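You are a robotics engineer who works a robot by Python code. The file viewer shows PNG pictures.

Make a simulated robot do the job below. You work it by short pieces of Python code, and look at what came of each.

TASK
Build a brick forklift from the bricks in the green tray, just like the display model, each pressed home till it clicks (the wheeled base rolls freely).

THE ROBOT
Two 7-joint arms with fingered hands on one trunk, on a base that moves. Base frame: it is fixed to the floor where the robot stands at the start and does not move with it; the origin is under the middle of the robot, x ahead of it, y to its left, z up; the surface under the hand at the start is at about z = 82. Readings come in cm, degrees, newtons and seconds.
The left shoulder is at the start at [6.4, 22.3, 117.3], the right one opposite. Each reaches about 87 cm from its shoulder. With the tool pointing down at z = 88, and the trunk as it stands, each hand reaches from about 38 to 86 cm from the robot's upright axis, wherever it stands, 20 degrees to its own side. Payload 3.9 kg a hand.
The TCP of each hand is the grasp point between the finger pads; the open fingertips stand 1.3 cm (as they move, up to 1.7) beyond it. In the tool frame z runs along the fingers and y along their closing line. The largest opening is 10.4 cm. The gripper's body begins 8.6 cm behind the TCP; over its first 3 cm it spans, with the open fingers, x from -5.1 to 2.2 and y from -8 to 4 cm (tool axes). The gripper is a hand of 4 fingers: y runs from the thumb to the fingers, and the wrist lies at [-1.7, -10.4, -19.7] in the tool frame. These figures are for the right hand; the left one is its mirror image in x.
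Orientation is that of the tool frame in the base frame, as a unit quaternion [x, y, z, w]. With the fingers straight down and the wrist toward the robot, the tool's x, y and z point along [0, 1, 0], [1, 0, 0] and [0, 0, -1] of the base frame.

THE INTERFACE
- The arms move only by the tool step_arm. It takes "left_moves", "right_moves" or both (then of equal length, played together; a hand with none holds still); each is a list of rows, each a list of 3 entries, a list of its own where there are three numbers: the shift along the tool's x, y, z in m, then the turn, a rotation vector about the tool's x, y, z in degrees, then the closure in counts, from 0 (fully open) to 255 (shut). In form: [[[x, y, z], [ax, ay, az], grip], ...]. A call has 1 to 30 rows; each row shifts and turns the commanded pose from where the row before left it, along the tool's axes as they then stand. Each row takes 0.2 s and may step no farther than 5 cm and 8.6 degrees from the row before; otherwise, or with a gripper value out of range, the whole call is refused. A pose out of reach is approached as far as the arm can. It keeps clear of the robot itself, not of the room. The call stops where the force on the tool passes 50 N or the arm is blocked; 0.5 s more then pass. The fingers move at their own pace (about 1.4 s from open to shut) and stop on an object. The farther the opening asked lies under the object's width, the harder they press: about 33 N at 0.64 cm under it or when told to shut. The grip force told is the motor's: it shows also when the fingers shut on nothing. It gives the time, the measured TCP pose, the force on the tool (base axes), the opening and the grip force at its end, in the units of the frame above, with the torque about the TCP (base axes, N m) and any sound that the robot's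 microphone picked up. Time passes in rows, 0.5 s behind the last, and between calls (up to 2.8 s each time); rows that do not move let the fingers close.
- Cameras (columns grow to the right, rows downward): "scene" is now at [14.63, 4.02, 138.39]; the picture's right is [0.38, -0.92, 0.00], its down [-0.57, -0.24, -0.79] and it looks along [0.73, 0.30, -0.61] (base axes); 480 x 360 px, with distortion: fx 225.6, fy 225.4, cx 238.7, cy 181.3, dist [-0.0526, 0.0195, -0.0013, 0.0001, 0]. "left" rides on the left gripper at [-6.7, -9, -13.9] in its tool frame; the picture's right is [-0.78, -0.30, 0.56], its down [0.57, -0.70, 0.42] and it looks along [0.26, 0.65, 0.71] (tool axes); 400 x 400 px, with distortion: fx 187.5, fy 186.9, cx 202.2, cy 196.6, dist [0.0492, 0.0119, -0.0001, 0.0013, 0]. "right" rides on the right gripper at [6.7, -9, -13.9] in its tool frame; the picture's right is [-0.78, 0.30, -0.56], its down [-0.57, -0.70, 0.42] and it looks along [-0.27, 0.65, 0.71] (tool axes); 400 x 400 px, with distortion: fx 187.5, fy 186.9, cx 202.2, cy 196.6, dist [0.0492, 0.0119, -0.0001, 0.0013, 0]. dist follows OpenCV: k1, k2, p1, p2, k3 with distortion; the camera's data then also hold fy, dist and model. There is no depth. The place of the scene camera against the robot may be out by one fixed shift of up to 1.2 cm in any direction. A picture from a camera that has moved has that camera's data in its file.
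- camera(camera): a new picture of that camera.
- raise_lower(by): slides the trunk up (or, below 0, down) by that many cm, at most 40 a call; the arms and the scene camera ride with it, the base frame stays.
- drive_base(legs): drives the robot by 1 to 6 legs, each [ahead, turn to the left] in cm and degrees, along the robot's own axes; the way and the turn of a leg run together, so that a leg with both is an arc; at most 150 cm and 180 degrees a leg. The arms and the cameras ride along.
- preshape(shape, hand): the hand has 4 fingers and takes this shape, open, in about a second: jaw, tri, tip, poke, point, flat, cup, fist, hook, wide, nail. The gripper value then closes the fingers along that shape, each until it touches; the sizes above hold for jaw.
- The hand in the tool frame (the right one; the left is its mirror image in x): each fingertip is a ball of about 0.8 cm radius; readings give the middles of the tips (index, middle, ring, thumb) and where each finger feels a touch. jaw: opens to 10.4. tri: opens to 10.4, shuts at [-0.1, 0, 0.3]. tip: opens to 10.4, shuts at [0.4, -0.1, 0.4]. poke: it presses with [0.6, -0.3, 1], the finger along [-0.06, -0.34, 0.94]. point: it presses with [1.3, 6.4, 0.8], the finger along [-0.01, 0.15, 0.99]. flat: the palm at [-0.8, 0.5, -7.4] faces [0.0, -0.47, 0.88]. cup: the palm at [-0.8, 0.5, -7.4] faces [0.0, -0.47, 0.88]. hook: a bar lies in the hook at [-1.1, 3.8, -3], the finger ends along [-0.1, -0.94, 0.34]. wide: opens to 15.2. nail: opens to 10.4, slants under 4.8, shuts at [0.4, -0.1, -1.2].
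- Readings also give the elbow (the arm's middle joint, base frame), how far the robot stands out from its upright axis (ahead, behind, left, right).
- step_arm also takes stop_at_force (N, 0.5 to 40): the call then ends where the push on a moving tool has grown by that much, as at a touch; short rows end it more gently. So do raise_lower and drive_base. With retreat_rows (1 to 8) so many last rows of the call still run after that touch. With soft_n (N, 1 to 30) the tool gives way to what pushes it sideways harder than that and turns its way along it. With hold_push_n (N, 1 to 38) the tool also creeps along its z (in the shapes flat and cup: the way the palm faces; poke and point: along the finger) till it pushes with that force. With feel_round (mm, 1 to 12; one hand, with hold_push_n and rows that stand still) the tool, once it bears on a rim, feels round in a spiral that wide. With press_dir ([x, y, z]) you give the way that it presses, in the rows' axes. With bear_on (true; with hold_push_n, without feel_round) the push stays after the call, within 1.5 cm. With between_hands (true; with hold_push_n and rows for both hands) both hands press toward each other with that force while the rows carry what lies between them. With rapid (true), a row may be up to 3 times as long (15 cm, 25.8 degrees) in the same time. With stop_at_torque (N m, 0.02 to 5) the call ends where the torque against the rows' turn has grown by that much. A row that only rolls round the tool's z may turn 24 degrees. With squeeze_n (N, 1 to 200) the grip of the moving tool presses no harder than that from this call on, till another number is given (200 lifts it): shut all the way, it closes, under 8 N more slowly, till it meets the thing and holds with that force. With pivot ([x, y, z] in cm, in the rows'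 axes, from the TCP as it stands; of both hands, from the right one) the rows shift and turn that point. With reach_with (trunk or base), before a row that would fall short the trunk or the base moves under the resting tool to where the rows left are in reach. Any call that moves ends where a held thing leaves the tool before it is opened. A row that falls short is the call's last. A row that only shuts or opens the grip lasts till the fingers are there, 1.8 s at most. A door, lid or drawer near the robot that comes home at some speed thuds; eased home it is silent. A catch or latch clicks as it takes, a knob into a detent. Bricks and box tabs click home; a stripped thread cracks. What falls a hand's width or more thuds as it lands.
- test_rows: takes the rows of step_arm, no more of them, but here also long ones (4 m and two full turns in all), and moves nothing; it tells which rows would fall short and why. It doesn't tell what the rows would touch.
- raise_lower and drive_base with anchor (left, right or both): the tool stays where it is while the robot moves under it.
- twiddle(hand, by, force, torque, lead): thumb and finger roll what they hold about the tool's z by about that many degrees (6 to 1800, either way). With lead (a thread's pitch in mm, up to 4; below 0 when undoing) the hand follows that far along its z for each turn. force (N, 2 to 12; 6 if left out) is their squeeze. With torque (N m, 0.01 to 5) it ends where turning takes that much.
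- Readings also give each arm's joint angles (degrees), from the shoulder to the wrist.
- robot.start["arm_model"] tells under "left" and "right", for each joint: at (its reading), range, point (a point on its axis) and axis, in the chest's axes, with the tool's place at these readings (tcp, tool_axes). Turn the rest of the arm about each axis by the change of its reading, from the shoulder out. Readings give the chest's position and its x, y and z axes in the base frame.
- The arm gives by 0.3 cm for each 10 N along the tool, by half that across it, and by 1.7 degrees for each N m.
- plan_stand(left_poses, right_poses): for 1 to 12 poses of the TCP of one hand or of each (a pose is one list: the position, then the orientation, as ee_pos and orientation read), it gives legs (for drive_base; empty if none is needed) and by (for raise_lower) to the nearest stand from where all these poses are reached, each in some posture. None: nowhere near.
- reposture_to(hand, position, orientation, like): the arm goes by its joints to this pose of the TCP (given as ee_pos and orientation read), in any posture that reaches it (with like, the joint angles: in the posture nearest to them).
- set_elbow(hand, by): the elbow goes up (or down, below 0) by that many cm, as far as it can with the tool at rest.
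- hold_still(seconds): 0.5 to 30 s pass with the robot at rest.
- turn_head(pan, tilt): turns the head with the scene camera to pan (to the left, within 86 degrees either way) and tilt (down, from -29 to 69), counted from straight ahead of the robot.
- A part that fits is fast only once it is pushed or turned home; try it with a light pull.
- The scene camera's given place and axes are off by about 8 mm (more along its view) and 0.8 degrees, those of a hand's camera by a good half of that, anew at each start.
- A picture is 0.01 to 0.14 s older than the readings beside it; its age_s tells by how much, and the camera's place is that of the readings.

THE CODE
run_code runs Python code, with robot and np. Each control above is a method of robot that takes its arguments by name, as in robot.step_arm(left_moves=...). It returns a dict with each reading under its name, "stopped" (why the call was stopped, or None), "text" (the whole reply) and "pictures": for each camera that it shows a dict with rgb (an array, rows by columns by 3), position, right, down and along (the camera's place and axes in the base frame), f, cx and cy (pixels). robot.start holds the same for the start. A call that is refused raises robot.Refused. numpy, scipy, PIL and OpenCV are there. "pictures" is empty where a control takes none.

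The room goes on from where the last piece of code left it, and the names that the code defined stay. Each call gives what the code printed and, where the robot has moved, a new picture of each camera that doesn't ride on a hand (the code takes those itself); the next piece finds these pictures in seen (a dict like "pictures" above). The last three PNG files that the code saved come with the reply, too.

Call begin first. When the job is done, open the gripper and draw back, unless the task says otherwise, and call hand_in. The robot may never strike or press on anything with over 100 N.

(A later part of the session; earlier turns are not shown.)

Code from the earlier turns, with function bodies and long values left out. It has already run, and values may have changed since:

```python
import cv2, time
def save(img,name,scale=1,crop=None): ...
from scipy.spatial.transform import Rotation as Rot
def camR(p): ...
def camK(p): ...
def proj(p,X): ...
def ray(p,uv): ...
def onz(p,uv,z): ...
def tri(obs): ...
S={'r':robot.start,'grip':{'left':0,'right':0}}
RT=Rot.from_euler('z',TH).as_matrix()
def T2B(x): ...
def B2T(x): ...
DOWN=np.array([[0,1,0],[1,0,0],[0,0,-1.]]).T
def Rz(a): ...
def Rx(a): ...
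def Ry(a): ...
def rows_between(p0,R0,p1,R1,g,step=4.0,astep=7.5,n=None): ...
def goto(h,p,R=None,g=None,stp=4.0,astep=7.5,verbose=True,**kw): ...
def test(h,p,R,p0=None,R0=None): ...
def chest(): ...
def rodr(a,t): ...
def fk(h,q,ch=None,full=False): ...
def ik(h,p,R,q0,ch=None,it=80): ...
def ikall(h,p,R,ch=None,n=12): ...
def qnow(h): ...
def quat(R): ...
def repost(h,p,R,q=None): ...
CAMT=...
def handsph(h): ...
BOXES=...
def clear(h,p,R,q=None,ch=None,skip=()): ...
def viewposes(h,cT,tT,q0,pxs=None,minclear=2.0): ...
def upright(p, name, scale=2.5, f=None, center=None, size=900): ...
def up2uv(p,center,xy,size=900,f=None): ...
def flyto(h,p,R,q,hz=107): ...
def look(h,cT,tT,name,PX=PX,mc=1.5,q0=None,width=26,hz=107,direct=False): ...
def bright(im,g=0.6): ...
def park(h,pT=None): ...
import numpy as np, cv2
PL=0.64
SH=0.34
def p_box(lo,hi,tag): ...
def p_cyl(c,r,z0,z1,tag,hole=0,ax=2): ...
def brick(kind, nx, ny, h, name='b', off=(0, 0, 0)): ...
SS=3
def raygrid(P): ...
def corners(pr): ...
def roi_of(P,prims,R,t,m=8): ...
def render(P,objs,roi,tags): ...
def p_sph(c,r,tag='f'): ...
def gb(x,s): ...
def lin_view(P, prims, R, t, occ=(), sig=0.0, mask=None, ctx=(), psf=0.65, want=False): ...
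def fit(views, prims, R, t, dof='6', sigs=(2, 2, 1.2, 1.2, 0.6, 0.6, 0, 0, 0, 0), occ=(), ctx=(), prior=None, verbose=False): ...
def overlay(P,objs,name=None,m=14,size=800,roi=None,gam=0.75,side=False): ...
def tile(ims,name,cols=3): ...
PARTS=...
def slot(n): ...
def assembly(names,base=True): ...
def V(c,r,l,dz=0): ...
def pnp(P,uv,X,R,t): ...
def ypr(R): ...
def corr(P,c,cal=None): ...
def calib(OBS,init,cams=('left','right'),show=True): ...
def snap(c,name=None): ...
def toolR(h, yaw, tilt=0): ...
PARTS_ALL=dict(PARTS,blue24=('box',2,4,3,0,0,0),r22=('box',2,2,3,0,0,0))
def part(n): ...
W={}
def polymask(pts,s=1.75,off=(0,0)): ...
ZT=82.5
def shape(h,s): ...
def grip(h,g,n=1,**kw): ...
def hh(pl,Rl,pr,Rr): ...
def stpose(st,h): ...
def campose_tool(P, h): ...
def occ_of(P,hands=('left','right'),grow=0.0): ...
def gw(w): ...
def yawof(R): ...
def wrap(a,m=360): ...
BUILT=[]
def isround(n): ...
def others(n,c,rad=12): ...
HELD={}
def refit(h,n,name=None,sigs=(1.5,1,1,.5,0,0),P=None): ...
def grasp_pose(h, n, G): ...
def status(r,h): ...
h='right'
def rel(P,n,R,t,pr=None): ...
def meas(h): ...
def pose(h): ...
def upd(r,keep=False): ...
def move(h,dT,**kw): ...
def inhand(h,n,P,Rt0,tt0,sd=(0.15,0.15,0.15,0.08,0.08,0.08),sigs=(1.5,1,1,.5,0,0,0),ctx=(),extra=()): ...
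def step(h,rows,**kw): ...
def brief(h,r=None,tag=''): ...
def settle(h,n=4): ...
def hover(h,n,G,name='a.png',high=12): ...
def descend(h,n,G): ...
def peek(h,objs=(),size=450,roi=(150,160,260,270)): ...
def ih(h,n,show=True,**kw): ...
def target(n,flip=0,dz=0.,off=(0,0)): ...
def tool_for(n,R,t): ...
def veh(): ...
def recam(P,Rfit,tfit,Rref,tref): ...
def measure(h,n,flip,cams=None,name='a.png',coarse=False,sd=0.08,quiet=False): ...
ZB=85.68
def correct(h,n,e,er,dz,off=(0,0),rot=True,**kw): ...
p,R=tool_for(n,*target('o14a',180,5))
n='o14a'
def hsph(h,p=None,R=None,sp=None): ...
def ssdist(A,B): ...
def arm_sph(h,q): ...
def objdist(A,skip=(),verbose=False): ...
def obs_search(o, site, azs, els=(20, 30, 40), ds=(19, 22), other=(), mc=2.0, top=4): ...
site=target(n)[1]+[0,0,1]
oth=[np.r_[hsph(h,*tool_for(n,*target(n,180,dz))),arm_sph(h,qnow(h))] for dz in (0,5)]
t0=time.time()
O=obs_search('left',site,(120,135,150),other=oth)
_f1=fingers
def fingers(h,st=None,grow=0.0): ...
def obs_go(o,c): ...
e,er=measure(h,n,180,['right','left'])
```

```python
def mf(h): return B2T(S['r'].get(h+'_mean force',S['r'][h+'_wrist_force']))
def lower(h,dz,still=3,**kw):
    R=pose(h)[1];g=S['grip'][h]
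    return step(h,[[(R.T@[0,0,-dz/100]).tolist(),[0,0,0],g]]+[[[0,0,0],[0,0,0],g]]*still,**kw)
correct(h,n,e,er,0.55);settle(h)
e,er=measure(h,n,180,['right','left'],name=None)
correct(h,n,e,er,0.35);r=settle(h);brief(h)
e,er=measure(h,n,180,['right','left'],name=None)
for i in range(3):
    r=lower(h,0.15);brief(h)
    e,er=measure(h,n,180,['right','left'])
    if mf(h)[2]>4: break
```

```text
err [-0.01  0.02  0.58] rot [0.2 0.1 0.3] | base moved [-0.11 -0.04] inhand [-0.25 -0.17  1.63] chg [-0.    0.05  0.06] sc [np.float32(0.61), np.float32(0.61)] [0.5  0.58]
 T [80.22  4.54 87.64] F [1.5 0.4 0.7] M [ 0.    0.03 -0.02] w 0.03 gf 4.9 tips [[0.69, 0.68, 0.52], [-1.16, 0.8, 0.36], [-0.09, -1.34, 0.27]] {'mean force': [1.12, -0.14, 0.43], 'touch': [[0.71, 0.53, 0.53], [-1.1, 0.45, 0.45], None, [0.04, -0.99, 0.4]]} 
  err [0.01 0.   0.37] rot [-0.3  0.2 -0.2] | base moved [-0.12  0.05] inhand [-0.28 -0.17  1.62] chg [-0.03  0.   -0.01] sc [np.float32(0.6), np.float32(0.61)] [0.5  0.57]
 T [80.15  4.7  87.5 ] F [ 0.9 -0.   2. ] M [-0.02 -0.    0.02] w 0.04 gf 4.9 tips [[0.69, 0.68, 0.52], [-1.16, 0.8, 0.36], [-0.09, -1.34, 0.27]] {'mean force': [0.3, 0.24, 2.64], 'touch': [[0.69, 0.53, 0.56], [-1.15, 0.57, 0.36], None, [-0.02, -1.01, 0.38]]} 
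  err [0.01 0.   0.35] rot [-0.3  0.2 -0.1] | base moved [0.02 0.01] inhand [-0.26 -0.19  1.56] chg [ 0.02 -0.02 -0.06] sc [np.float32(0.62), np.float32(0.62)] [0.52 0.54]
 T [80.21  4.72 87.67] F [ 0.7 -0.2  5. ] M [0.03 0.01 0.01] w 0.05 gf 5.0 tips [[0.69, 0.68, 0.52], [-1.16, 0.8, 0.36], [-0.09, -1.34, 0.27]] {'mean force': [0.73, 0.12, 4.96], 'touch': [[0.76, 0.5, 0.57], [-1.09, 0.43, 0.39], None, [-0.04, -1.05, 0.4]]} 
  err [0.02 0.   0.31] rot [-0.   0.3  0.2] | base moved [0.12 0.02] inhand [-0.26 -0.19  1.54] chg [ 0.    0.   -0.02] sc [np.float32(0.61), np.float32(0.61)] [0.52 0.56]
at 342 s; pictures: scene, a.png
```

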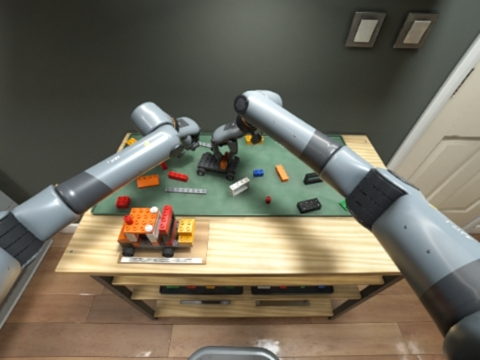

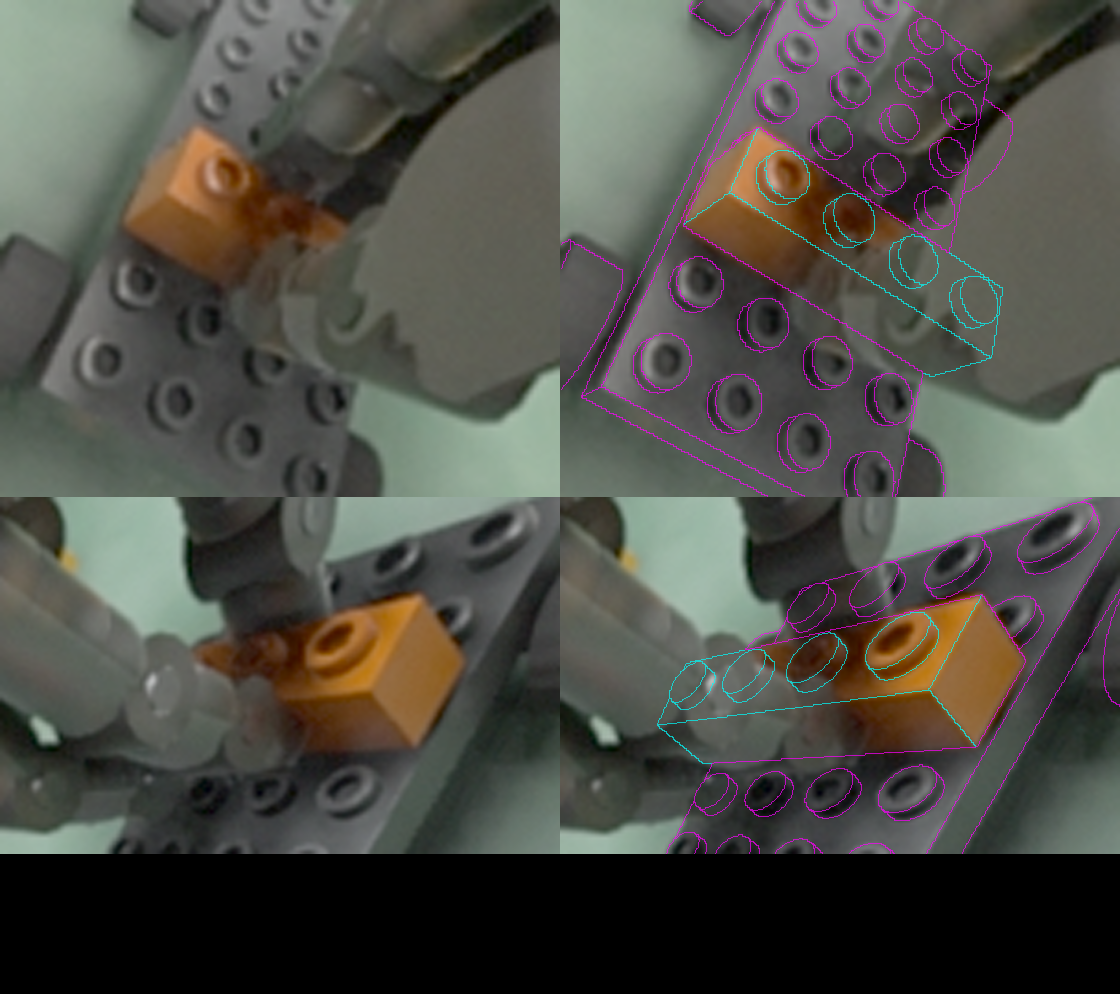

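```python
for i in range(5):
    r=lower(h,0.2);brief(h)
    e,er=measure(h,n,180,['right','left'])
    if mf(h)[2]>16 or 'click' in r['text'] or e[2]<0.1: break
print([l for l in r['text'].split('\n') if 'click' in l or 'sound' in l])
```

```text
T [80.2   4.71 87.64] F [ 1.1 -0.6  6.9] M [-0.04 -0.01  0.02] w 0.06 gf 4.9 tips [[0.69, 0.68, 0.52], [-1.16, 0.8, 0.36], [-0.09, -1.34, 0.27]] {'mean force': [0.44, 0.32, 6.35], 'touch': [[0.74, 0.53, 0.43], [-1.13, 0.47, 0.39], None, [0.03, -1.01, 0.32]]} 
  err [0.01 0.01 0.31] rot [-0.1  0.6  0. ] | base moved [ 0.   -0.01] inhand [-0.26 -0.19  1.53] chg [-0.    0.   -0.01] sc [np.float32(0.61), np.float32(0.61)] [0.5  0.56]
 T [80.17  4.7  87.44] F [0.2 0.5 8.7] M [-0.07  0.01 -0.03] w 0.06 gf 5.6 tips [[0.69, 0.68, 0.52], [-1.16, 0.8, 0.36], [-0.09, -1.34, 0.27]] {'mean force': [0.61, 0.04, 8.28], 'touch': [[0.68, 0.52, 0.5], [-1.2, 0.53, 0.51], None, [0.09, -1.28, 0.59]]} 
  err [ 0.01 -0.    0.26] rot [-1.1  0.3 -0. ] | base moved [-0.   -0.04] inhand [-0.29 -0.2   1.51] chg [-0.04 -0.01 -0.01] sc [np.float32(0.61), np.float32(0.62)] [0.5  0.54]
 T [80.14  4.75 87.45] F [ 1.  -0.2 11.8] M [-0.11  0.04  0.  ] w 0.03 gf 5.0 tips [[0.69, 0.68, 0.52], [-1.16, 0.8, 0.36], [-0.08, -1.34, 0.43]] {'mean force': [0.55, 0.1, 11.89], 'touch': [[0.69, 0.47, 0.51], [-1.17, 0.48, 0.49], None, [0.09, -1.35, 0.83]]} 
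  err [-0.01 -0.    0.26] rot [-1.3  0.4 -0.3] | base moved [0.01 0.03] inhand [-0.32 -0.2   1.53] chg [-0.03  0.    0.02] sc [np.float32(0.61), np.float32(0.62)] [0.5  0.53]
 T [80.13  4.71 87.45] F [ 0.8 -0.3 14.6] M [-0.14  0.08 -0.03] w 0.02 gf 4.9 tips [[0.69, 0.68, 0.52], [-1.16, 0.8, 0.36], [-0.08, -1.34, 0.43]] {'mean force': [0.81, -0.06, 14.64], 'touch': [[0.71, 0.44, 0.49], [-1.15, 0.53, 0.51], None, [0.1, -1.32, 0.96]]} 
  err [-0.01 -0.    0.24] rot [-1.2  0.2 -0.2] | base moved [-0.04 -0.  ] inhand [-0.31 -0.2   1.53] chg [0. 0. 0.] sc [np.float32(0.61), np.float32(0.61)] [0.51 0.53]
 T [80.1   4.83 87.48] F [ 2.3 -1.  17.4] M [-0.2   0.02  0.01] w 0.01 gf 4.9 tips [[0.69, 0.68, 0.52], [-1.16, 0.8, 0.36], [-0.02, -1.34, 0.38]] {'mean force': [1.07, 0.39, 17.82], 'touch': [[0.67, 0.42, 0.48], [-1.23, 0.6, 0.57], None, [0.2, -1.42, 0.85]]} 
  err [ 0.01 -0.    0.24] rot [-1.2  0.3  0.2] | base moved [0.05 0.02] inhand [-0.28 -0.19  1.5 ] chg [ 0.03  0.01 -0.04] sc [np.float32(0.61), np.float32(0.62)] [0.51 0.53]
[]
at 347 s; pictures: scene, a.png
```

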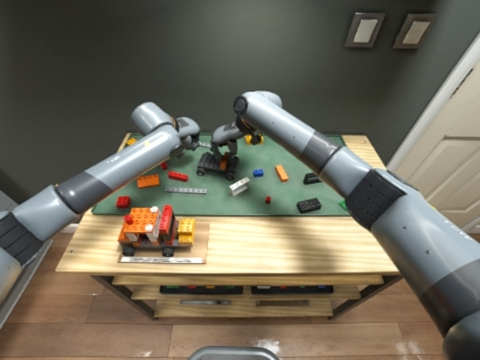

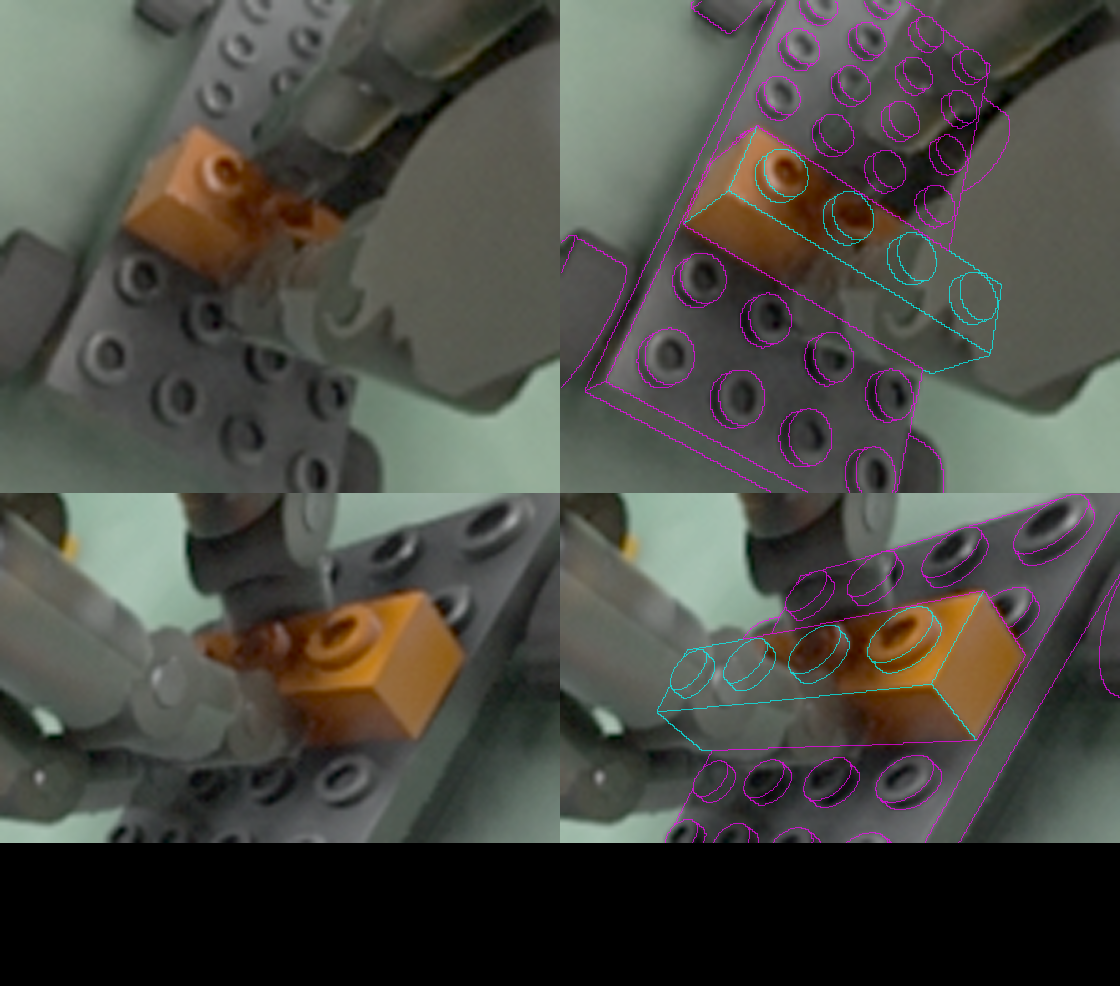

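```python
def unload(h,f=2.5):
    for i in range(6):
        F=mf(h)[2]
        if F<f+1: break
        lower(h,-min(0.6,(F-f)*0.055))
    brief(h)
def check(n,flip=0,cams=('right','left'),name='a.png',init=None):
    # pose of a released part against the vehicle
    views=[];V=veh() if n not in BUILT else assembly([b for b in BUILT if b!=n])
    for i,c in enumerate(cams):
        P=snap(c);occ=occ_of(P,grow=0.05);Rb,tb=W['base'];hb=[(part(n),*(init or target(n,flip,0.15)))]+others(n,tb)[:0]
        oth=[o for o in others('base',tb)]
        if i==0:
            Rb,tb,inf=fit([P],V,Rb,tb,'xyyaw',sigs=(2.5,2,1.2),occ=occ+hb+oth)
            R1,t1,inf=fit([P],V,Rb,tb,'6',sigs=(1.2,.6,0,0),occ=occ+hb+oth,prior=(Rb,tb,(.5,.5,.08,.005,.005,.05)))
            Rref,tref=RT@Rz(yawof(R1)),np.r_[t1[:2],ZB];mv=Rref.T@(tref-W['base'][1]);W['base']=(Rref,tref)
        else: R1,t1,inf=fit([P],V,Rb,tb,'6',sigs=(2,1.2,.6,0,0),occ=occ+hb+oth,prior=(Rb,tb,(.2,.2,.2,.007,.007,.007)))
        Q,A=recam(P,R1,t1,Rref,tref);Q['occ']=[(pr,A@R_,tref+A@(t_-t1)) for pr,R_,t_ in occ];Q['scv']=inf['sc'][0];views.append(Q)
    Rp,tp=init or target(n,flip,0.15)
    R2,t2,inf=fit(views,part(n),Rp,tp,'6',sigs=(1.5,1.2,.6,0,0,0),ctx=[(V,Rref,tref)],prior=(Rp,tp,(.15,.15,.3,.05,.05,.05)))
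    Rt,tt=target(n,flip);e=Rref.T@(t2-tt);er=np.degrees(Rref.T@Rot.from_matrix(R2@Rt.T).as_rotvec())
    print('  check',n,e,'rot',er.round(1),'| base moved',mv[:2],'sc',[v['scv'] for v in views],inf['sc']);S['lastpart']=(R2,t2)
    if name: tile([overlay(v,[(part(n),R2,t2),(V,Rref,tref)],m=25,size=560,gam=0.55,side=True) for v in views],name,1)
    return e,er
unload(h)
r=grip(h,gw(2.6));settle(h,2);brief(h)
move(h,[0,0,4],stp=1.5);HELD.pop(n);W[n]=(np.eye(3),np.zeros(3))
e,er=check(n)
r=shape(h,'poke');r=settle(h);brief(h);print(r['right_fingertips'])
```

```text
T [80.17  4.71 87.47] F [ 0.2 -0.1  2.4] M [-0.   -0.03 -0.03] w 0.15 gf 5.0 tips [[0.7, 0.81, 0.45], [-1.16, 0.8, 0.36], [-0.06, -1.29, 0.24]] {'mean force': [0.28, -0.04, 2.66], 'touch': [[0.64, 0.5, 0.45], [-1.14, 0.55, 0.42], None, [-0.01, -1.04, 0.33]]} 
 T [80.1   4.68 87.31] F [ 0.5 -0.5  1.7] M [-0.02 -0.   -0.04] w 2.86 gf 0.1 tips [[0.89, 2.11, 0.42], [-1.06, 2.07, 0.35], [0.03, -2.35, 0.34]] {'mean force': [0.25, 0.18, 1.88], 'touch': [None, None, None, [0.36, -2.61, 1.27]]} 
right at T [80.19  4.63 91.54] err 0.25 0.1 F [0.7, -0.4, -0.6] w 2.75
  check o14a [-0.   -0.01  0.25] rot [-1.3  0.1 -0.1] | base moved [-0.53 -0.15] sc [np.float32(0.6), np.float32(0.62)] [0.57 0.62]
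 T [80.24  4.55 91.28] F [-0.2 -0.2 -0.6] M [-0.   -0.01  0.03] w 0.01 gf 0.1 tips [[0.72, 0.0, 0.26], [-1.12, -0.34, -4.53], [0.71, -0.28, -4.0]] {'mean force': [-0.01, 0.08, 0.28]} 
[[0.72, 0.0, 0.26], [-1.12, -0.34, -4.53], [-2.96, -0.68, -5.41], [0.71, -0.28, -4.0]]
at 356 s; pictures: scene, a.png
```

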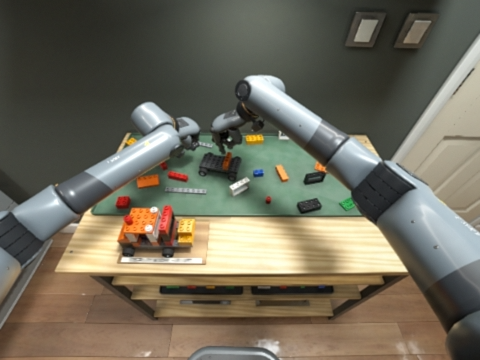

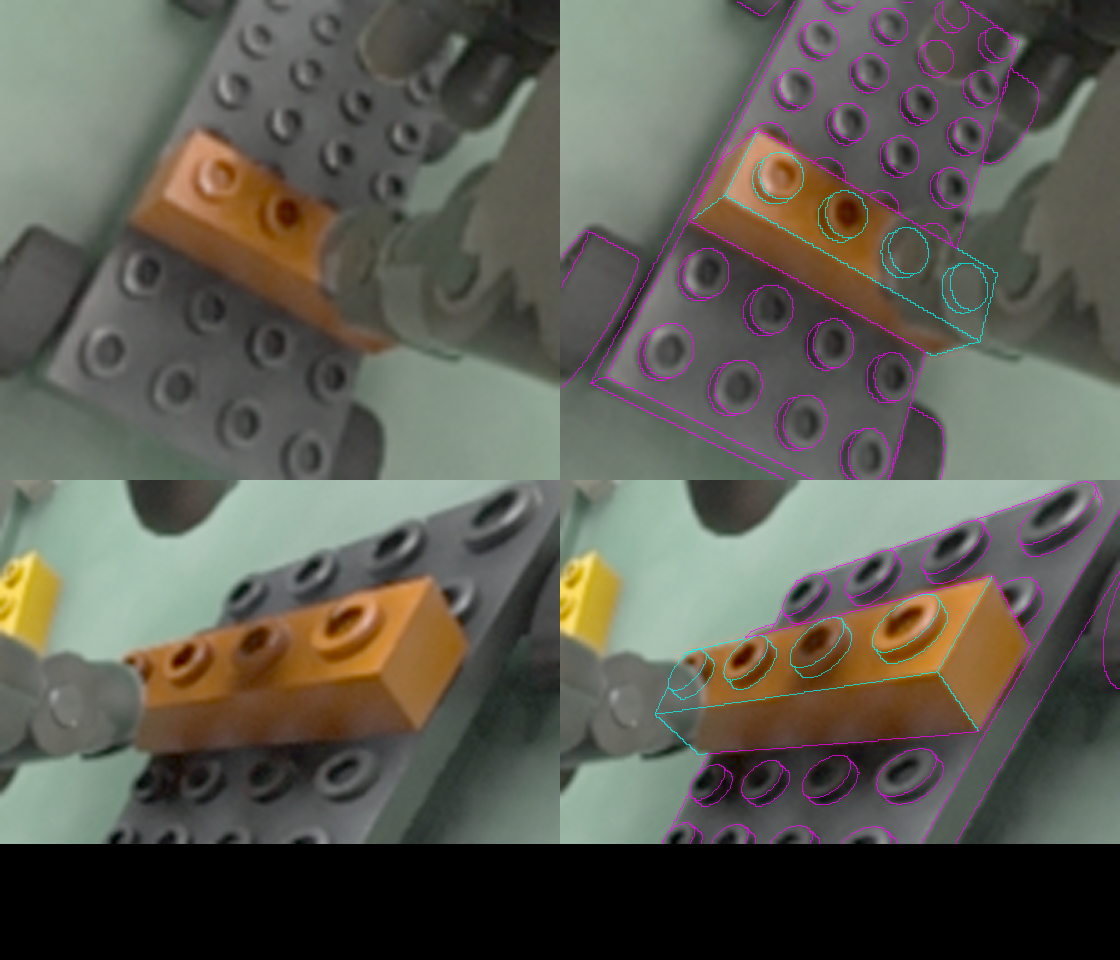

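```python
def sounds(r): return [l for l in r['text'].split('\n') if any(w in l for w in('click','sound','heard','thud','crack'))]
def poke_at(h,ptV,R=None,above=0.6):
    # ptV: point in the vehicle frame that the fingertip is to press
    Rb,tb=W['base'];R=pose(h)[1] if R is None else R;tip=np.array(S['r'][h+'_fingertips'][0])
    p=tb+Rb@np.array(ptV,float)+[0,0,0.9+above]-R@tip
    p0=pose(h)[0]
    goto(h,[p[0],p[1],max(p[2]+1,p0[2])],R,verbose=False,stop_at_force=5);goto(h,p,R,verbose=False,stop_at_force=4);settle(h,2)
def press(h,fmax=25,dz=0.25,nmax=14,show=True):
    heard=[]
    for i in range(nmax):
        r=lower(h,dz,still=2);s=sounds(r);heard+=s
        if show: print('  z %.2f F'%r[h+'_ee_pos'][2],mf(h).round(1),'tip',r[h+'_fingertips'][0],s,r['stopped'] or '')
        if s or mf(h)[2]>fmax or r['stopped']: break
    return heard
poke_at(h,slot(n)+[0,0,1.92+0.25+0.25])
a=peek(h,size=500);heard=press(h,22);b=peek(h,size=500);tile([a,b],'b.png')
e,er=check(n)
```

```text
z 89.70 F [0.5 0.7 0.2] tip [0.72, 0.0, 0.26] [] 
  z 89.23 F [ 0.2 -0.1 -0.6] tip [0.72, 0.0, 0.26] [] 
  z 89.13 F [0.1 0.4 0.3] tip [0.72, 0.0, 0.26] [] 
  z 88.86 F [-0.2  0.1  2. ] tip [0.79, -0.07, 0.37] [] 
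  z 88.84 F [-0.4 -0.2  4.4] tip [0.79, -0.07, 0.37] [] 
  z 88.34 F [ 0.  -0.3 -0.2] tip [0.71, 0.03, 0.33] [] 
  z 88.14 F [ 0.4  0.3 -0.1] tip [0.71, 0.03, 0.33] [] 
  z 87.74 F [0.1 0.1 0.1] tip [0.71, 0.03, 0.33] [] 
  z 87.66 F [-0.1 -0.2 -0.6] tip [0.71, 0.03, 0.33] [] 
  z 87.42 F [ 0.4 -0.2  0. ] tip [0.71, 0.03, 0.33] [] 
  z 87.12 F [-0.5  0.5  0.7] tip [0.71, 0.03, 0.33] [] 
  z 86.88 F [-0.1 -0.1  0. ] tip [0.71, 0.03, 0.33] [] 
  z 86.68 F [-0.1  0.   1.9] tip [0.63, -0.1, 0.29] [] 
  z 86.65 F [ 0.2 -0.   5.2] tip [0.63, -0.1, 0.29] [] 
  check o14a [0.06 0.03 0.06] rot [ 0.2 -1.3  3. ] | base moved [-0.21  0.02] sc [np.float32(0.49), np.float32(0.46)] [0.36 0.4 ]
at 368 s; pictures: scene, b.png, a.png
```

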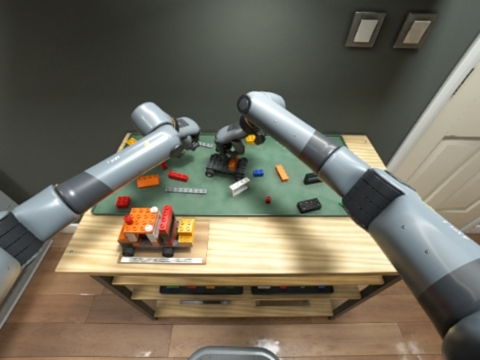

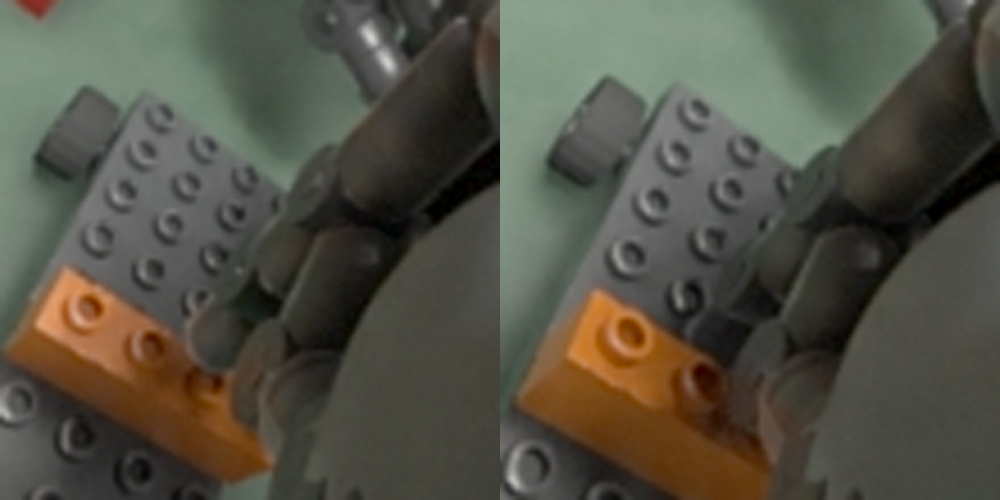

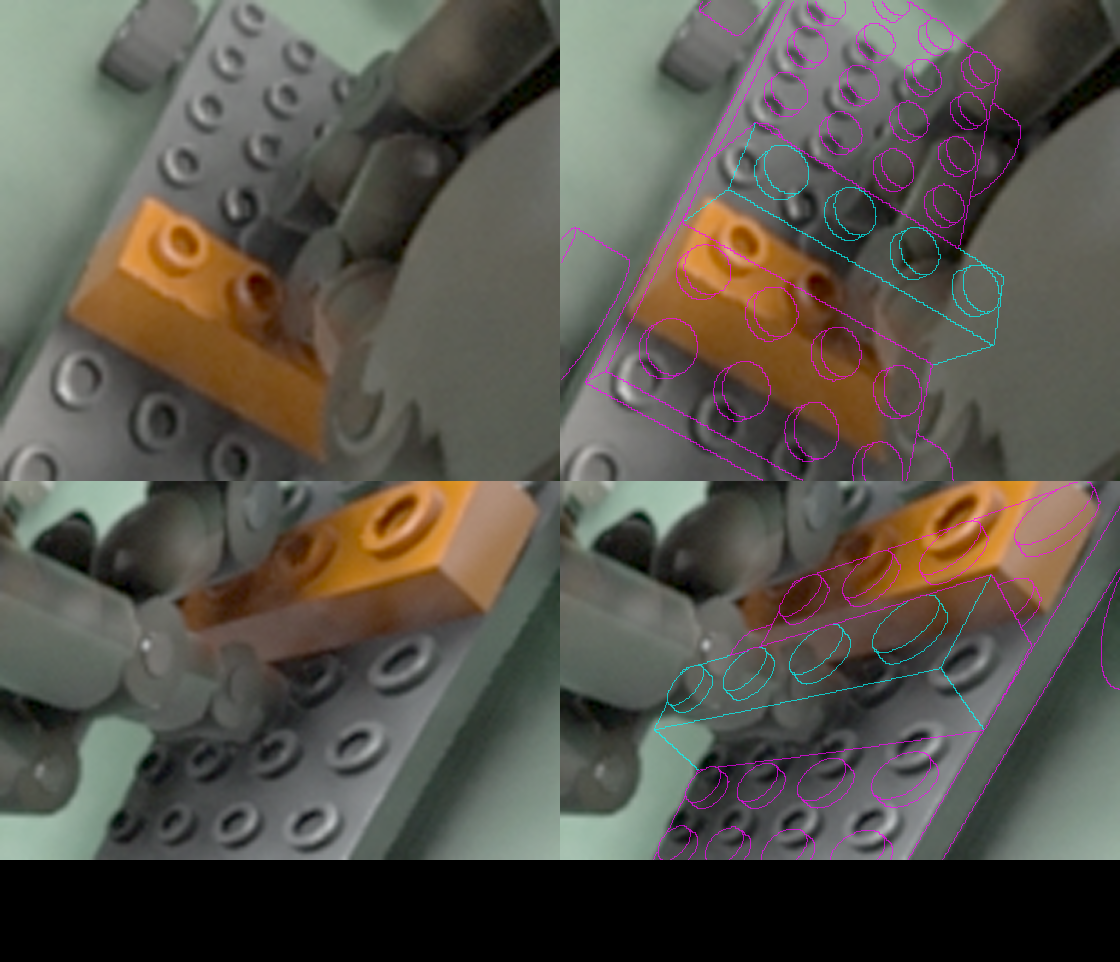

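```python
move(h,[0,0,5],stp=1.5);shape(h,'tri');grip(h,gw(2.8));settle(h)
def find_base(c,extra=(),rng=np.arange(-4,4.1,0.5),P=None):
    P=P or snap(c);occ=occ_of(P);Rb,tb=W['base'];V=assembly(list(BUILT)+list(extra));best=[]
    for n_ in HELD:
        if HELD[n_][0]==c:
            p,R=campose_tool(P,c);occ=occ+[(part(n_),R@HELD[n_][1],p+R@HELD[n_][2])]
    for d in rng:
        o=lin_view(P,V,Rb,tb+Rb[:,0]*d,occ,2.0);best.append((o[2] if o else -1,d))
    best.sort(reverse=True);res=[]
    for sc,d in best[:3]:
        R,t,inf=fit([P],V,Rb,tb+Rb[:,0]*d,'xyyaw',sigs=(2,1.2,.6,0),occ=occ);res.append((inf['sc'][0],R,t))
    res.sort(key=lambda r:-r[0]);sc,R,t=res[0];print('base',B2T(t),'yaw %.1f'%yawof(R),'rolled',(Rb.T@(t-tb))[:2],[float(r[0]) for r in res]);W['base']=(R,t)
find_base(h,[n]);e,er=check(n)
```

```text
right at T [80.96  3.68 91.45] err 0.10 0.1 F [0.2, 0.4, -0.1] w 0.01
base [81.45  9.94 85.68] yaw 78.3 rolled [ 3.9  -0.03] [0.5899999737739563, 0.5799999833106995, 0.5699999928474426]
  check o14a [0.07 0.15 0.15] rot [2.8 2.3 1.3] | base moved [-0.01  0.06] sc [np.float32(0.63), np.float32(0.65)] [0.52 0.48]
at 373 s; pictures: scene, a.png
```

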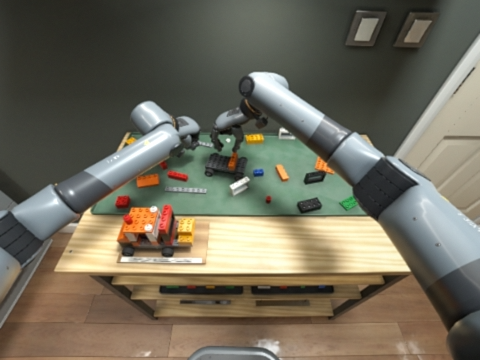

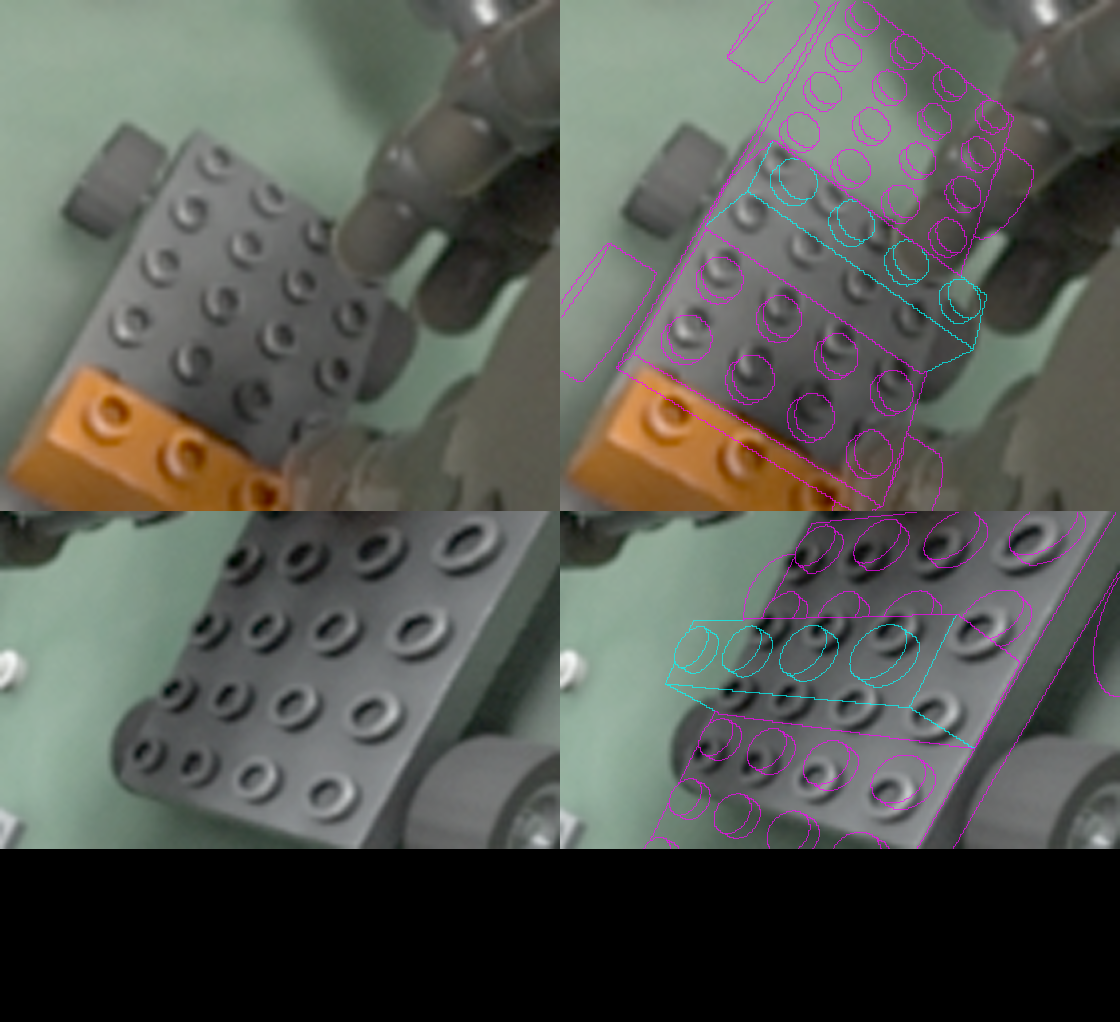

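```python
COL=dict(base=(1,1,1),k=(1,1,1),slope=(.6,.32,.08),o=(.6,.32,.08),w=(1,1,1),g_=(1,1,1),blue=(.12,.25,.63),green=(.15,.6,.25),r=(.7,.15,.15),y=(.53,.41,.06),roof=(.6,.32,.08),beacon=(.7,.15,.15),l_=(1,1,1))
def colof(tag):
    k=max((k for k in COL if tag.startswith(k)),key=len);c=np.array(COL[k],float);return c/c.sum()
def colscore(P,prims,R,t,occ):
    roi=roi_of(P,prims,R,t,2)
    if roi is None: return 0
    tags={};L,Z,O=render(P,[(prims,R,t)]+list(occ),roi,tags);L=L[1::SS,1::SS];O=O[1::SS,1::SS];Z=Z[1::SS,1::SS]
    I=gb(P['rgb'][roi[1]:roi[3],roi[0]:roi[2]].astype(np.float32),0.7)+3;C=I/I.sum(2,keepdims=True);tray=np.array([.30,.385,.315]);s=0
    for (oi,tag),v in tags.items():
        if oi: continue
        m=(O==0)&((L-1)//16==v)
        if m.any():
            c=colof(tag);d1=np.linalg.norm(C[m]-c,axis=1);d0=np.linalg.norm(C[m]-tray,axis=1);sg=0.035+0.3*np.linalg.norm(c-1/3)
            s+=((np.exp(-d1**2/2/sg**2)*(d1<d0+0.02)-0.6)*(1.5 if sg>0.05 else 1)*(Z[m]/20)**2).sum()
    return s
def nostuds(V): return [p for p in V if not(p['t']=='cyl' and p['hole'])]
def find_base(c,extra=(),rng=np.arange(-6,6.1,0.4),P=None,name=None):
    P=P or snap(c);occ=occ_of(P);Rb,tb=W['base'];V=assembly(list(BUILT)+list(extra));V0=nostuds(V)
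    for n_ in HELD:
        p,R=campose_tool(P,c) if HELD[n_][0]==c else stpose(P['state'],HELD[n_][0]);occ=occ+[(part(n_),R@HELD[n_][1],p+R@HELD[n_][2])]
    sc=[colscore(P,V0,Rb,tb+Rb[:,0]*d,occ) for d in rng];d=rng[int(np.argmax(sc))]
    R,t,inf=fit([P],V,Rb,tb+Rb[:,0]*d,'xyyaw',sigs=(2.5,2,1.2,.6,0),occ=occ)
    print('base',B2T(t),'yaw %.1f'%yawof(R),'coarse %.1f rolled'%d,(Rb.T@(t-tb))[:2],inf['sc'],'col %.0f'%max(sc));W['base']=(R,t)
    if name: overlay(P,[(V,R,t)],name,size=560,gam=0.55,side=True)
Rb,tb=W['base'];W['base']=(RT@Rz(79),tb-Rb[:,0]*3.9)
find_base(h,[n]);e,er=check(n)
```

```text
base [80.16  4.19 85.68] yaw 79.2 coarse -2.0 rolled [-1.98  0.07] [0.57] col 2112
  check o14a [0.02 0.02 0.18] rot [-0.1  8.9 -0.4] | base moved [-0.12 -0.  ] sc [np.float32(0.66), np.float32(0.64)] [0.63 0.62]
at 373 s; pictures: a.png
```

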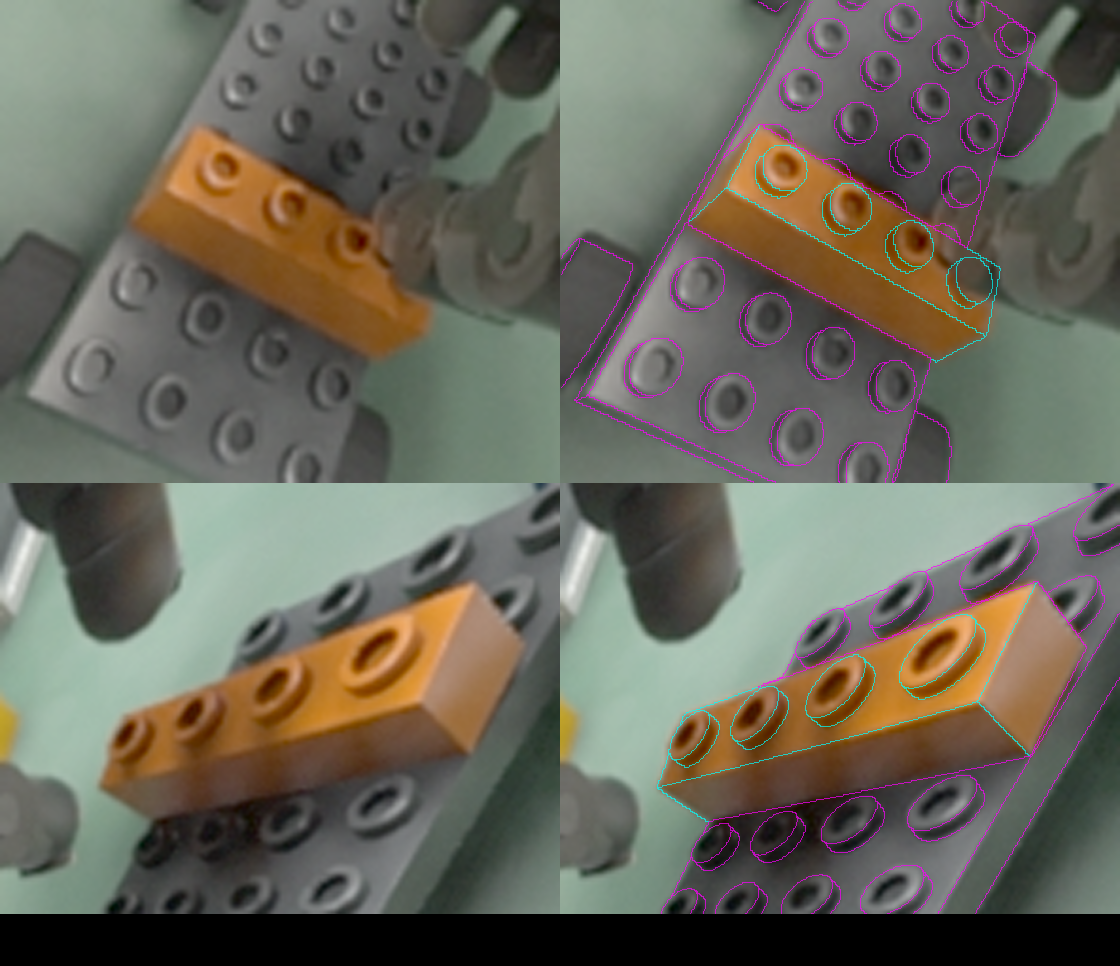

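```python
def press(h,fmax=25,dz=0.2,nmax=14,show=True):
    heard=[];fm=0
    for i in range(nmax):
        r=lower(h,dz,still=2);s=sounds(r);heard+=s;F=mf(h)
        if show: print('  z %.2f F'%r[h+'_ee_pos'][2],F.round(1),'touch z',[t and t[2] for t in r.get(h+'_touch',[])],s,r['stopped'] or '')
        if s or F[2]>fmax or r['stopped']: break
        if fm>3.5 and F[2]<1: print('  force dropped');break
        fm=max(fm,F[2])
    return heard
R2,t2=S['lastpart'];Rb,tb=W['base']
c=t2+R2@[0,0,1.45];R=Rb@DOWN;p=c-R@np.array([-0.1,-0.2,0.36])
goto(h,p+[0,0,2.5],R,verbose=False);goto(h,p,R,stop_at_force=3,verbose=False);settle(h);brief(h)
grip(h,255,squeeze_n=5);settle(h);brief(h)
p,R=pose(h);HELD[n]=(h,R.T@R2,R.T@(t2-p))
e,er=measure(h,n,0,['right','left'],sd=0.2)
heard=press(h,14)
e,er=measure(h,n,0,['right','left'],sd=0.2)
```

```text
T [79.67  2.3  87.54] F [-0.6 -0.2 -0.3] M [-0.02 -0.03  0.01] w 2.77 gf 0.1 tips [[0.77, 2.18, 0.38], [-1.13, 2.23, 0.39], [-0.06, -2.25, 0.38]] {'mean force': [0.01, 0.04, 0.05]} 
 T [79.67  2.19 87.65] F [-0.3  0.1  0.7] M [-0.04 -0.01  0.05] w 0.99 gf 5.1 tips [[0.9, 1.16, 0.41], [-1.09, 1.03, 0.41], [-0.06, -1.74, 0.28]] {'mean force': [-0.2, -0.06, 0.6], 'touch': [[0.8, 0.63, 0.28], [-1.07, 0.62, 0.28], None, [0.02, -0.98, 0.43]]} 
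  err [-0.02  0.    0.14] rot [ 0.6  9.4 -0.5] | base moved [-0.   -0.06] inhand [-0.26 -0.41  1.83] chg [-0.15  0.06  0.08] sc [np.float32(0.63), np.float32(0.6)] [0.55 0.59]
  z 87.61 F [-0.1 -0.   2.9] touch z [0.23, 0.33, None, 0.3] [] 
  z 87.59 F [-0.  -0.1  5. ] touch z [0.23, 0.25, None, 0.37] [] 
  z 87.33 F [ 0.3 -0.3  6.8] touch z [0.25, 0.35, None, 0.37] [] 
  z 87.38 F [0.1 0.1 7.6] touch z [0.36, 0.31, None, 0.47] [] 
  z 87.26 F [ 0.3  0.2 10.7] touch z [0.29, 0.32, None, 0.7] [] 
  z 87.25 F [ 0.3 -0.2 12.8] touch z [0.4, 0.32, None, 0.72] [] 
  z 87.25 F [ 0.1 -0.2 15.5] touch z [0.72, 0.34, None, 0.77] [] 
  err [ 0.15  0.06 -0.11] rot [0.7 8.4 2.5] | base moved [ 0.19 -0.1 ] inhand [-0.18 -0.24  1.7 ] chg [ 0.08  0.17 -0.13] sc [np.float32(0.56), np.float32(0.59)] [0.5  0.48]
at 384 s; pictures: scene, a.png
```

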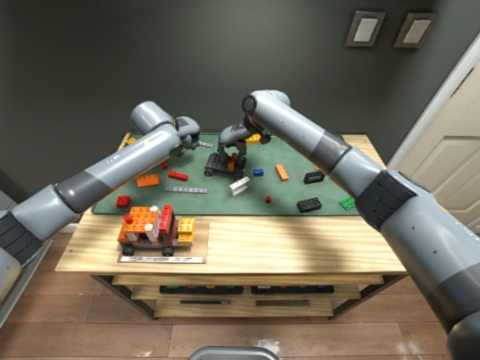

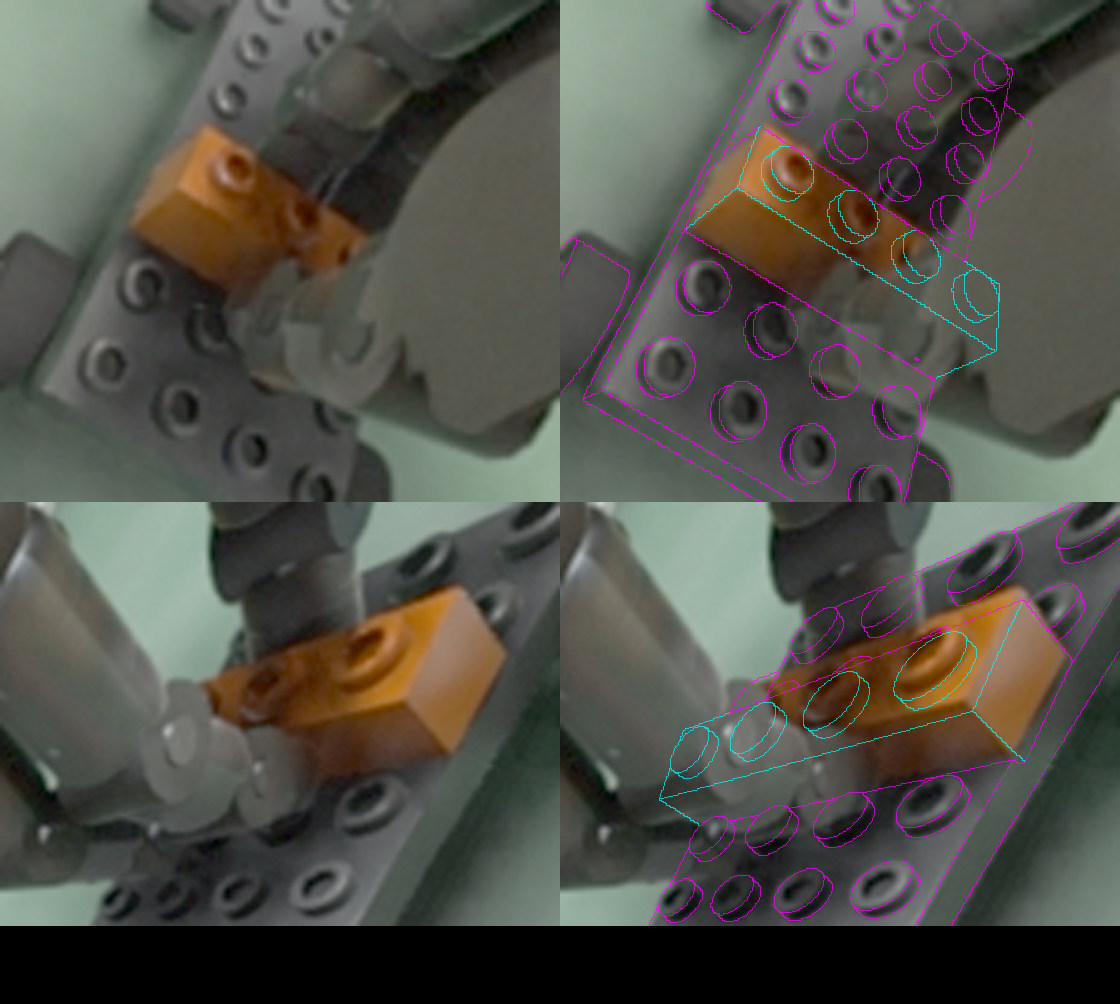

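```python
unload(h,1.0);lower(h,-0.3);grip(h,gw(2.7));settle(h,2);move(h,[0,0,3.5],stp=1.5);HELD.pop(n)
find_base(h,[n],rng=np.arange(-2,2.1,.4));e,er=check(n)
R2,t2=S['lastpart'];Rb,tb=W['base']
c=t2+R2@[0,0,1.4];R=R2@DOWN;p=c-R@np.array([-0.1,-0.2,0.36])
goto(h,p+[0,0,2.5],R,verbose=False);goto(h,p,R,stop_at_force=3,verbose=False);settle(h);brief(h)
for sq in (5,8,12):
    grip(h,255,squeeze_n=sq);settle(h);brief(h)
p,R=pose(h);HELD[n]=(h,R.T@R2,R.T@(t2-p))
e,er=measure(h,n,0,['right','left'],sd=0.2)
```

```text
T [79.73  2.22 87.36] F [-0.4 -0.4  1.4] M [0.02 0.02 0.  ] w 1.15 gf 5.3 tips [[0.8, 1.16, 0.46], [-1.12, 1.21, 0.37], [-0.02, -1.75, 0.27]] {'mean force': [-0.2, 0.14, 0.86], 'touch': [[0.74, 0.46, 0.29], [-1.08, 0.52, 0.23], None, [0.08, -1.13, 0.32]]} 
right at T [79.66  2.25 91.19] err 0.13 0.0 F [-0.2, 0.0, -0.7] w 2.75
base [80.26  4.11 85.68] yaw 77.0 coarse -0.0 rolled [-0.13  0.05] [0.57] col 1435
  check o14a [-0.    0.01  0.14] rot [ 0.2  5.1 -0.5] | base moved [ 0.02 -0.04] sc [np.float32(0.66), np.float32(0.65)] [0.53 0.59]
 T [79.82  2.1  87.65] F [-0.1  0.1 -0.6] M [-0.02  0.02 -0.03] w 2.75 gf 0.1 tips [[0.95, 2.11, 0.47], [-1.08, 2.07, 0.41], [0.0, -2.34, 0.26]] {'mean force': [-0.17, -0.05, 0.09]} 
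 T [79.82  2.1  87.67] F [-0.1  0.1  0. ] M [ 0.04 -0.03  0.03] w 1.0 gf 4.9 tips [[0.82, 1.28, 0.37], [-1.17, 1.36, 0.4], [-0.05, -1.47, 0.24]] {'mean force': [0.01, -0.21, 0.53], 'touch': [[0.83, 0.64, 0.42], [-1.12, 0.67, 0.37], None, [-0.03, -0.87, 0.29]]} 
 T [79.81  2.11 87.68] F [-0.3  0.   0.8] M [-0.   -0.01  0.  ] w 0.93 gf 7.6 tips [[0.82, 1.28, 0.37], [-1.17, 1.36, 0.4], [-0.05, -1.47, 0.24]] {'mean force': [0.07, -0.15, 0.56], 'touch': [[0.78, 0.75, 0.41], [-1.09, 0.71, 0.39], None, [0.05, -0.86, 0.31]]} 
 T [79.82  2.1  87.65] F [-1.1  1.4  0.2] M [-0.03  0.    0.07] w 1.03 gf 11.8 tips [[0.77, 1.17, 0.44], [-1.09, 1.24, 0.43], [-0.05, -1.47, 0.24]] {'mean force': [-0.13, -0.27, 0.01], 'touch': [[0.77, 0.75, 0.4], [-1.09, 0.69, 0.34], None, [-0.01, -0.94, 0.28]]} 
  err [0.02 0.01 0.14] rot [0.1 5.2 0.1] | base moved [ 0.09 -0.06] inhand [-0.08 -0.03  1.78] chg [-0.01  0.16 -0.01] sc [np.float32(0.67), np.float32(0.62)] [0.53 0.62]
at 400 s; pictures: scene, a.png
```

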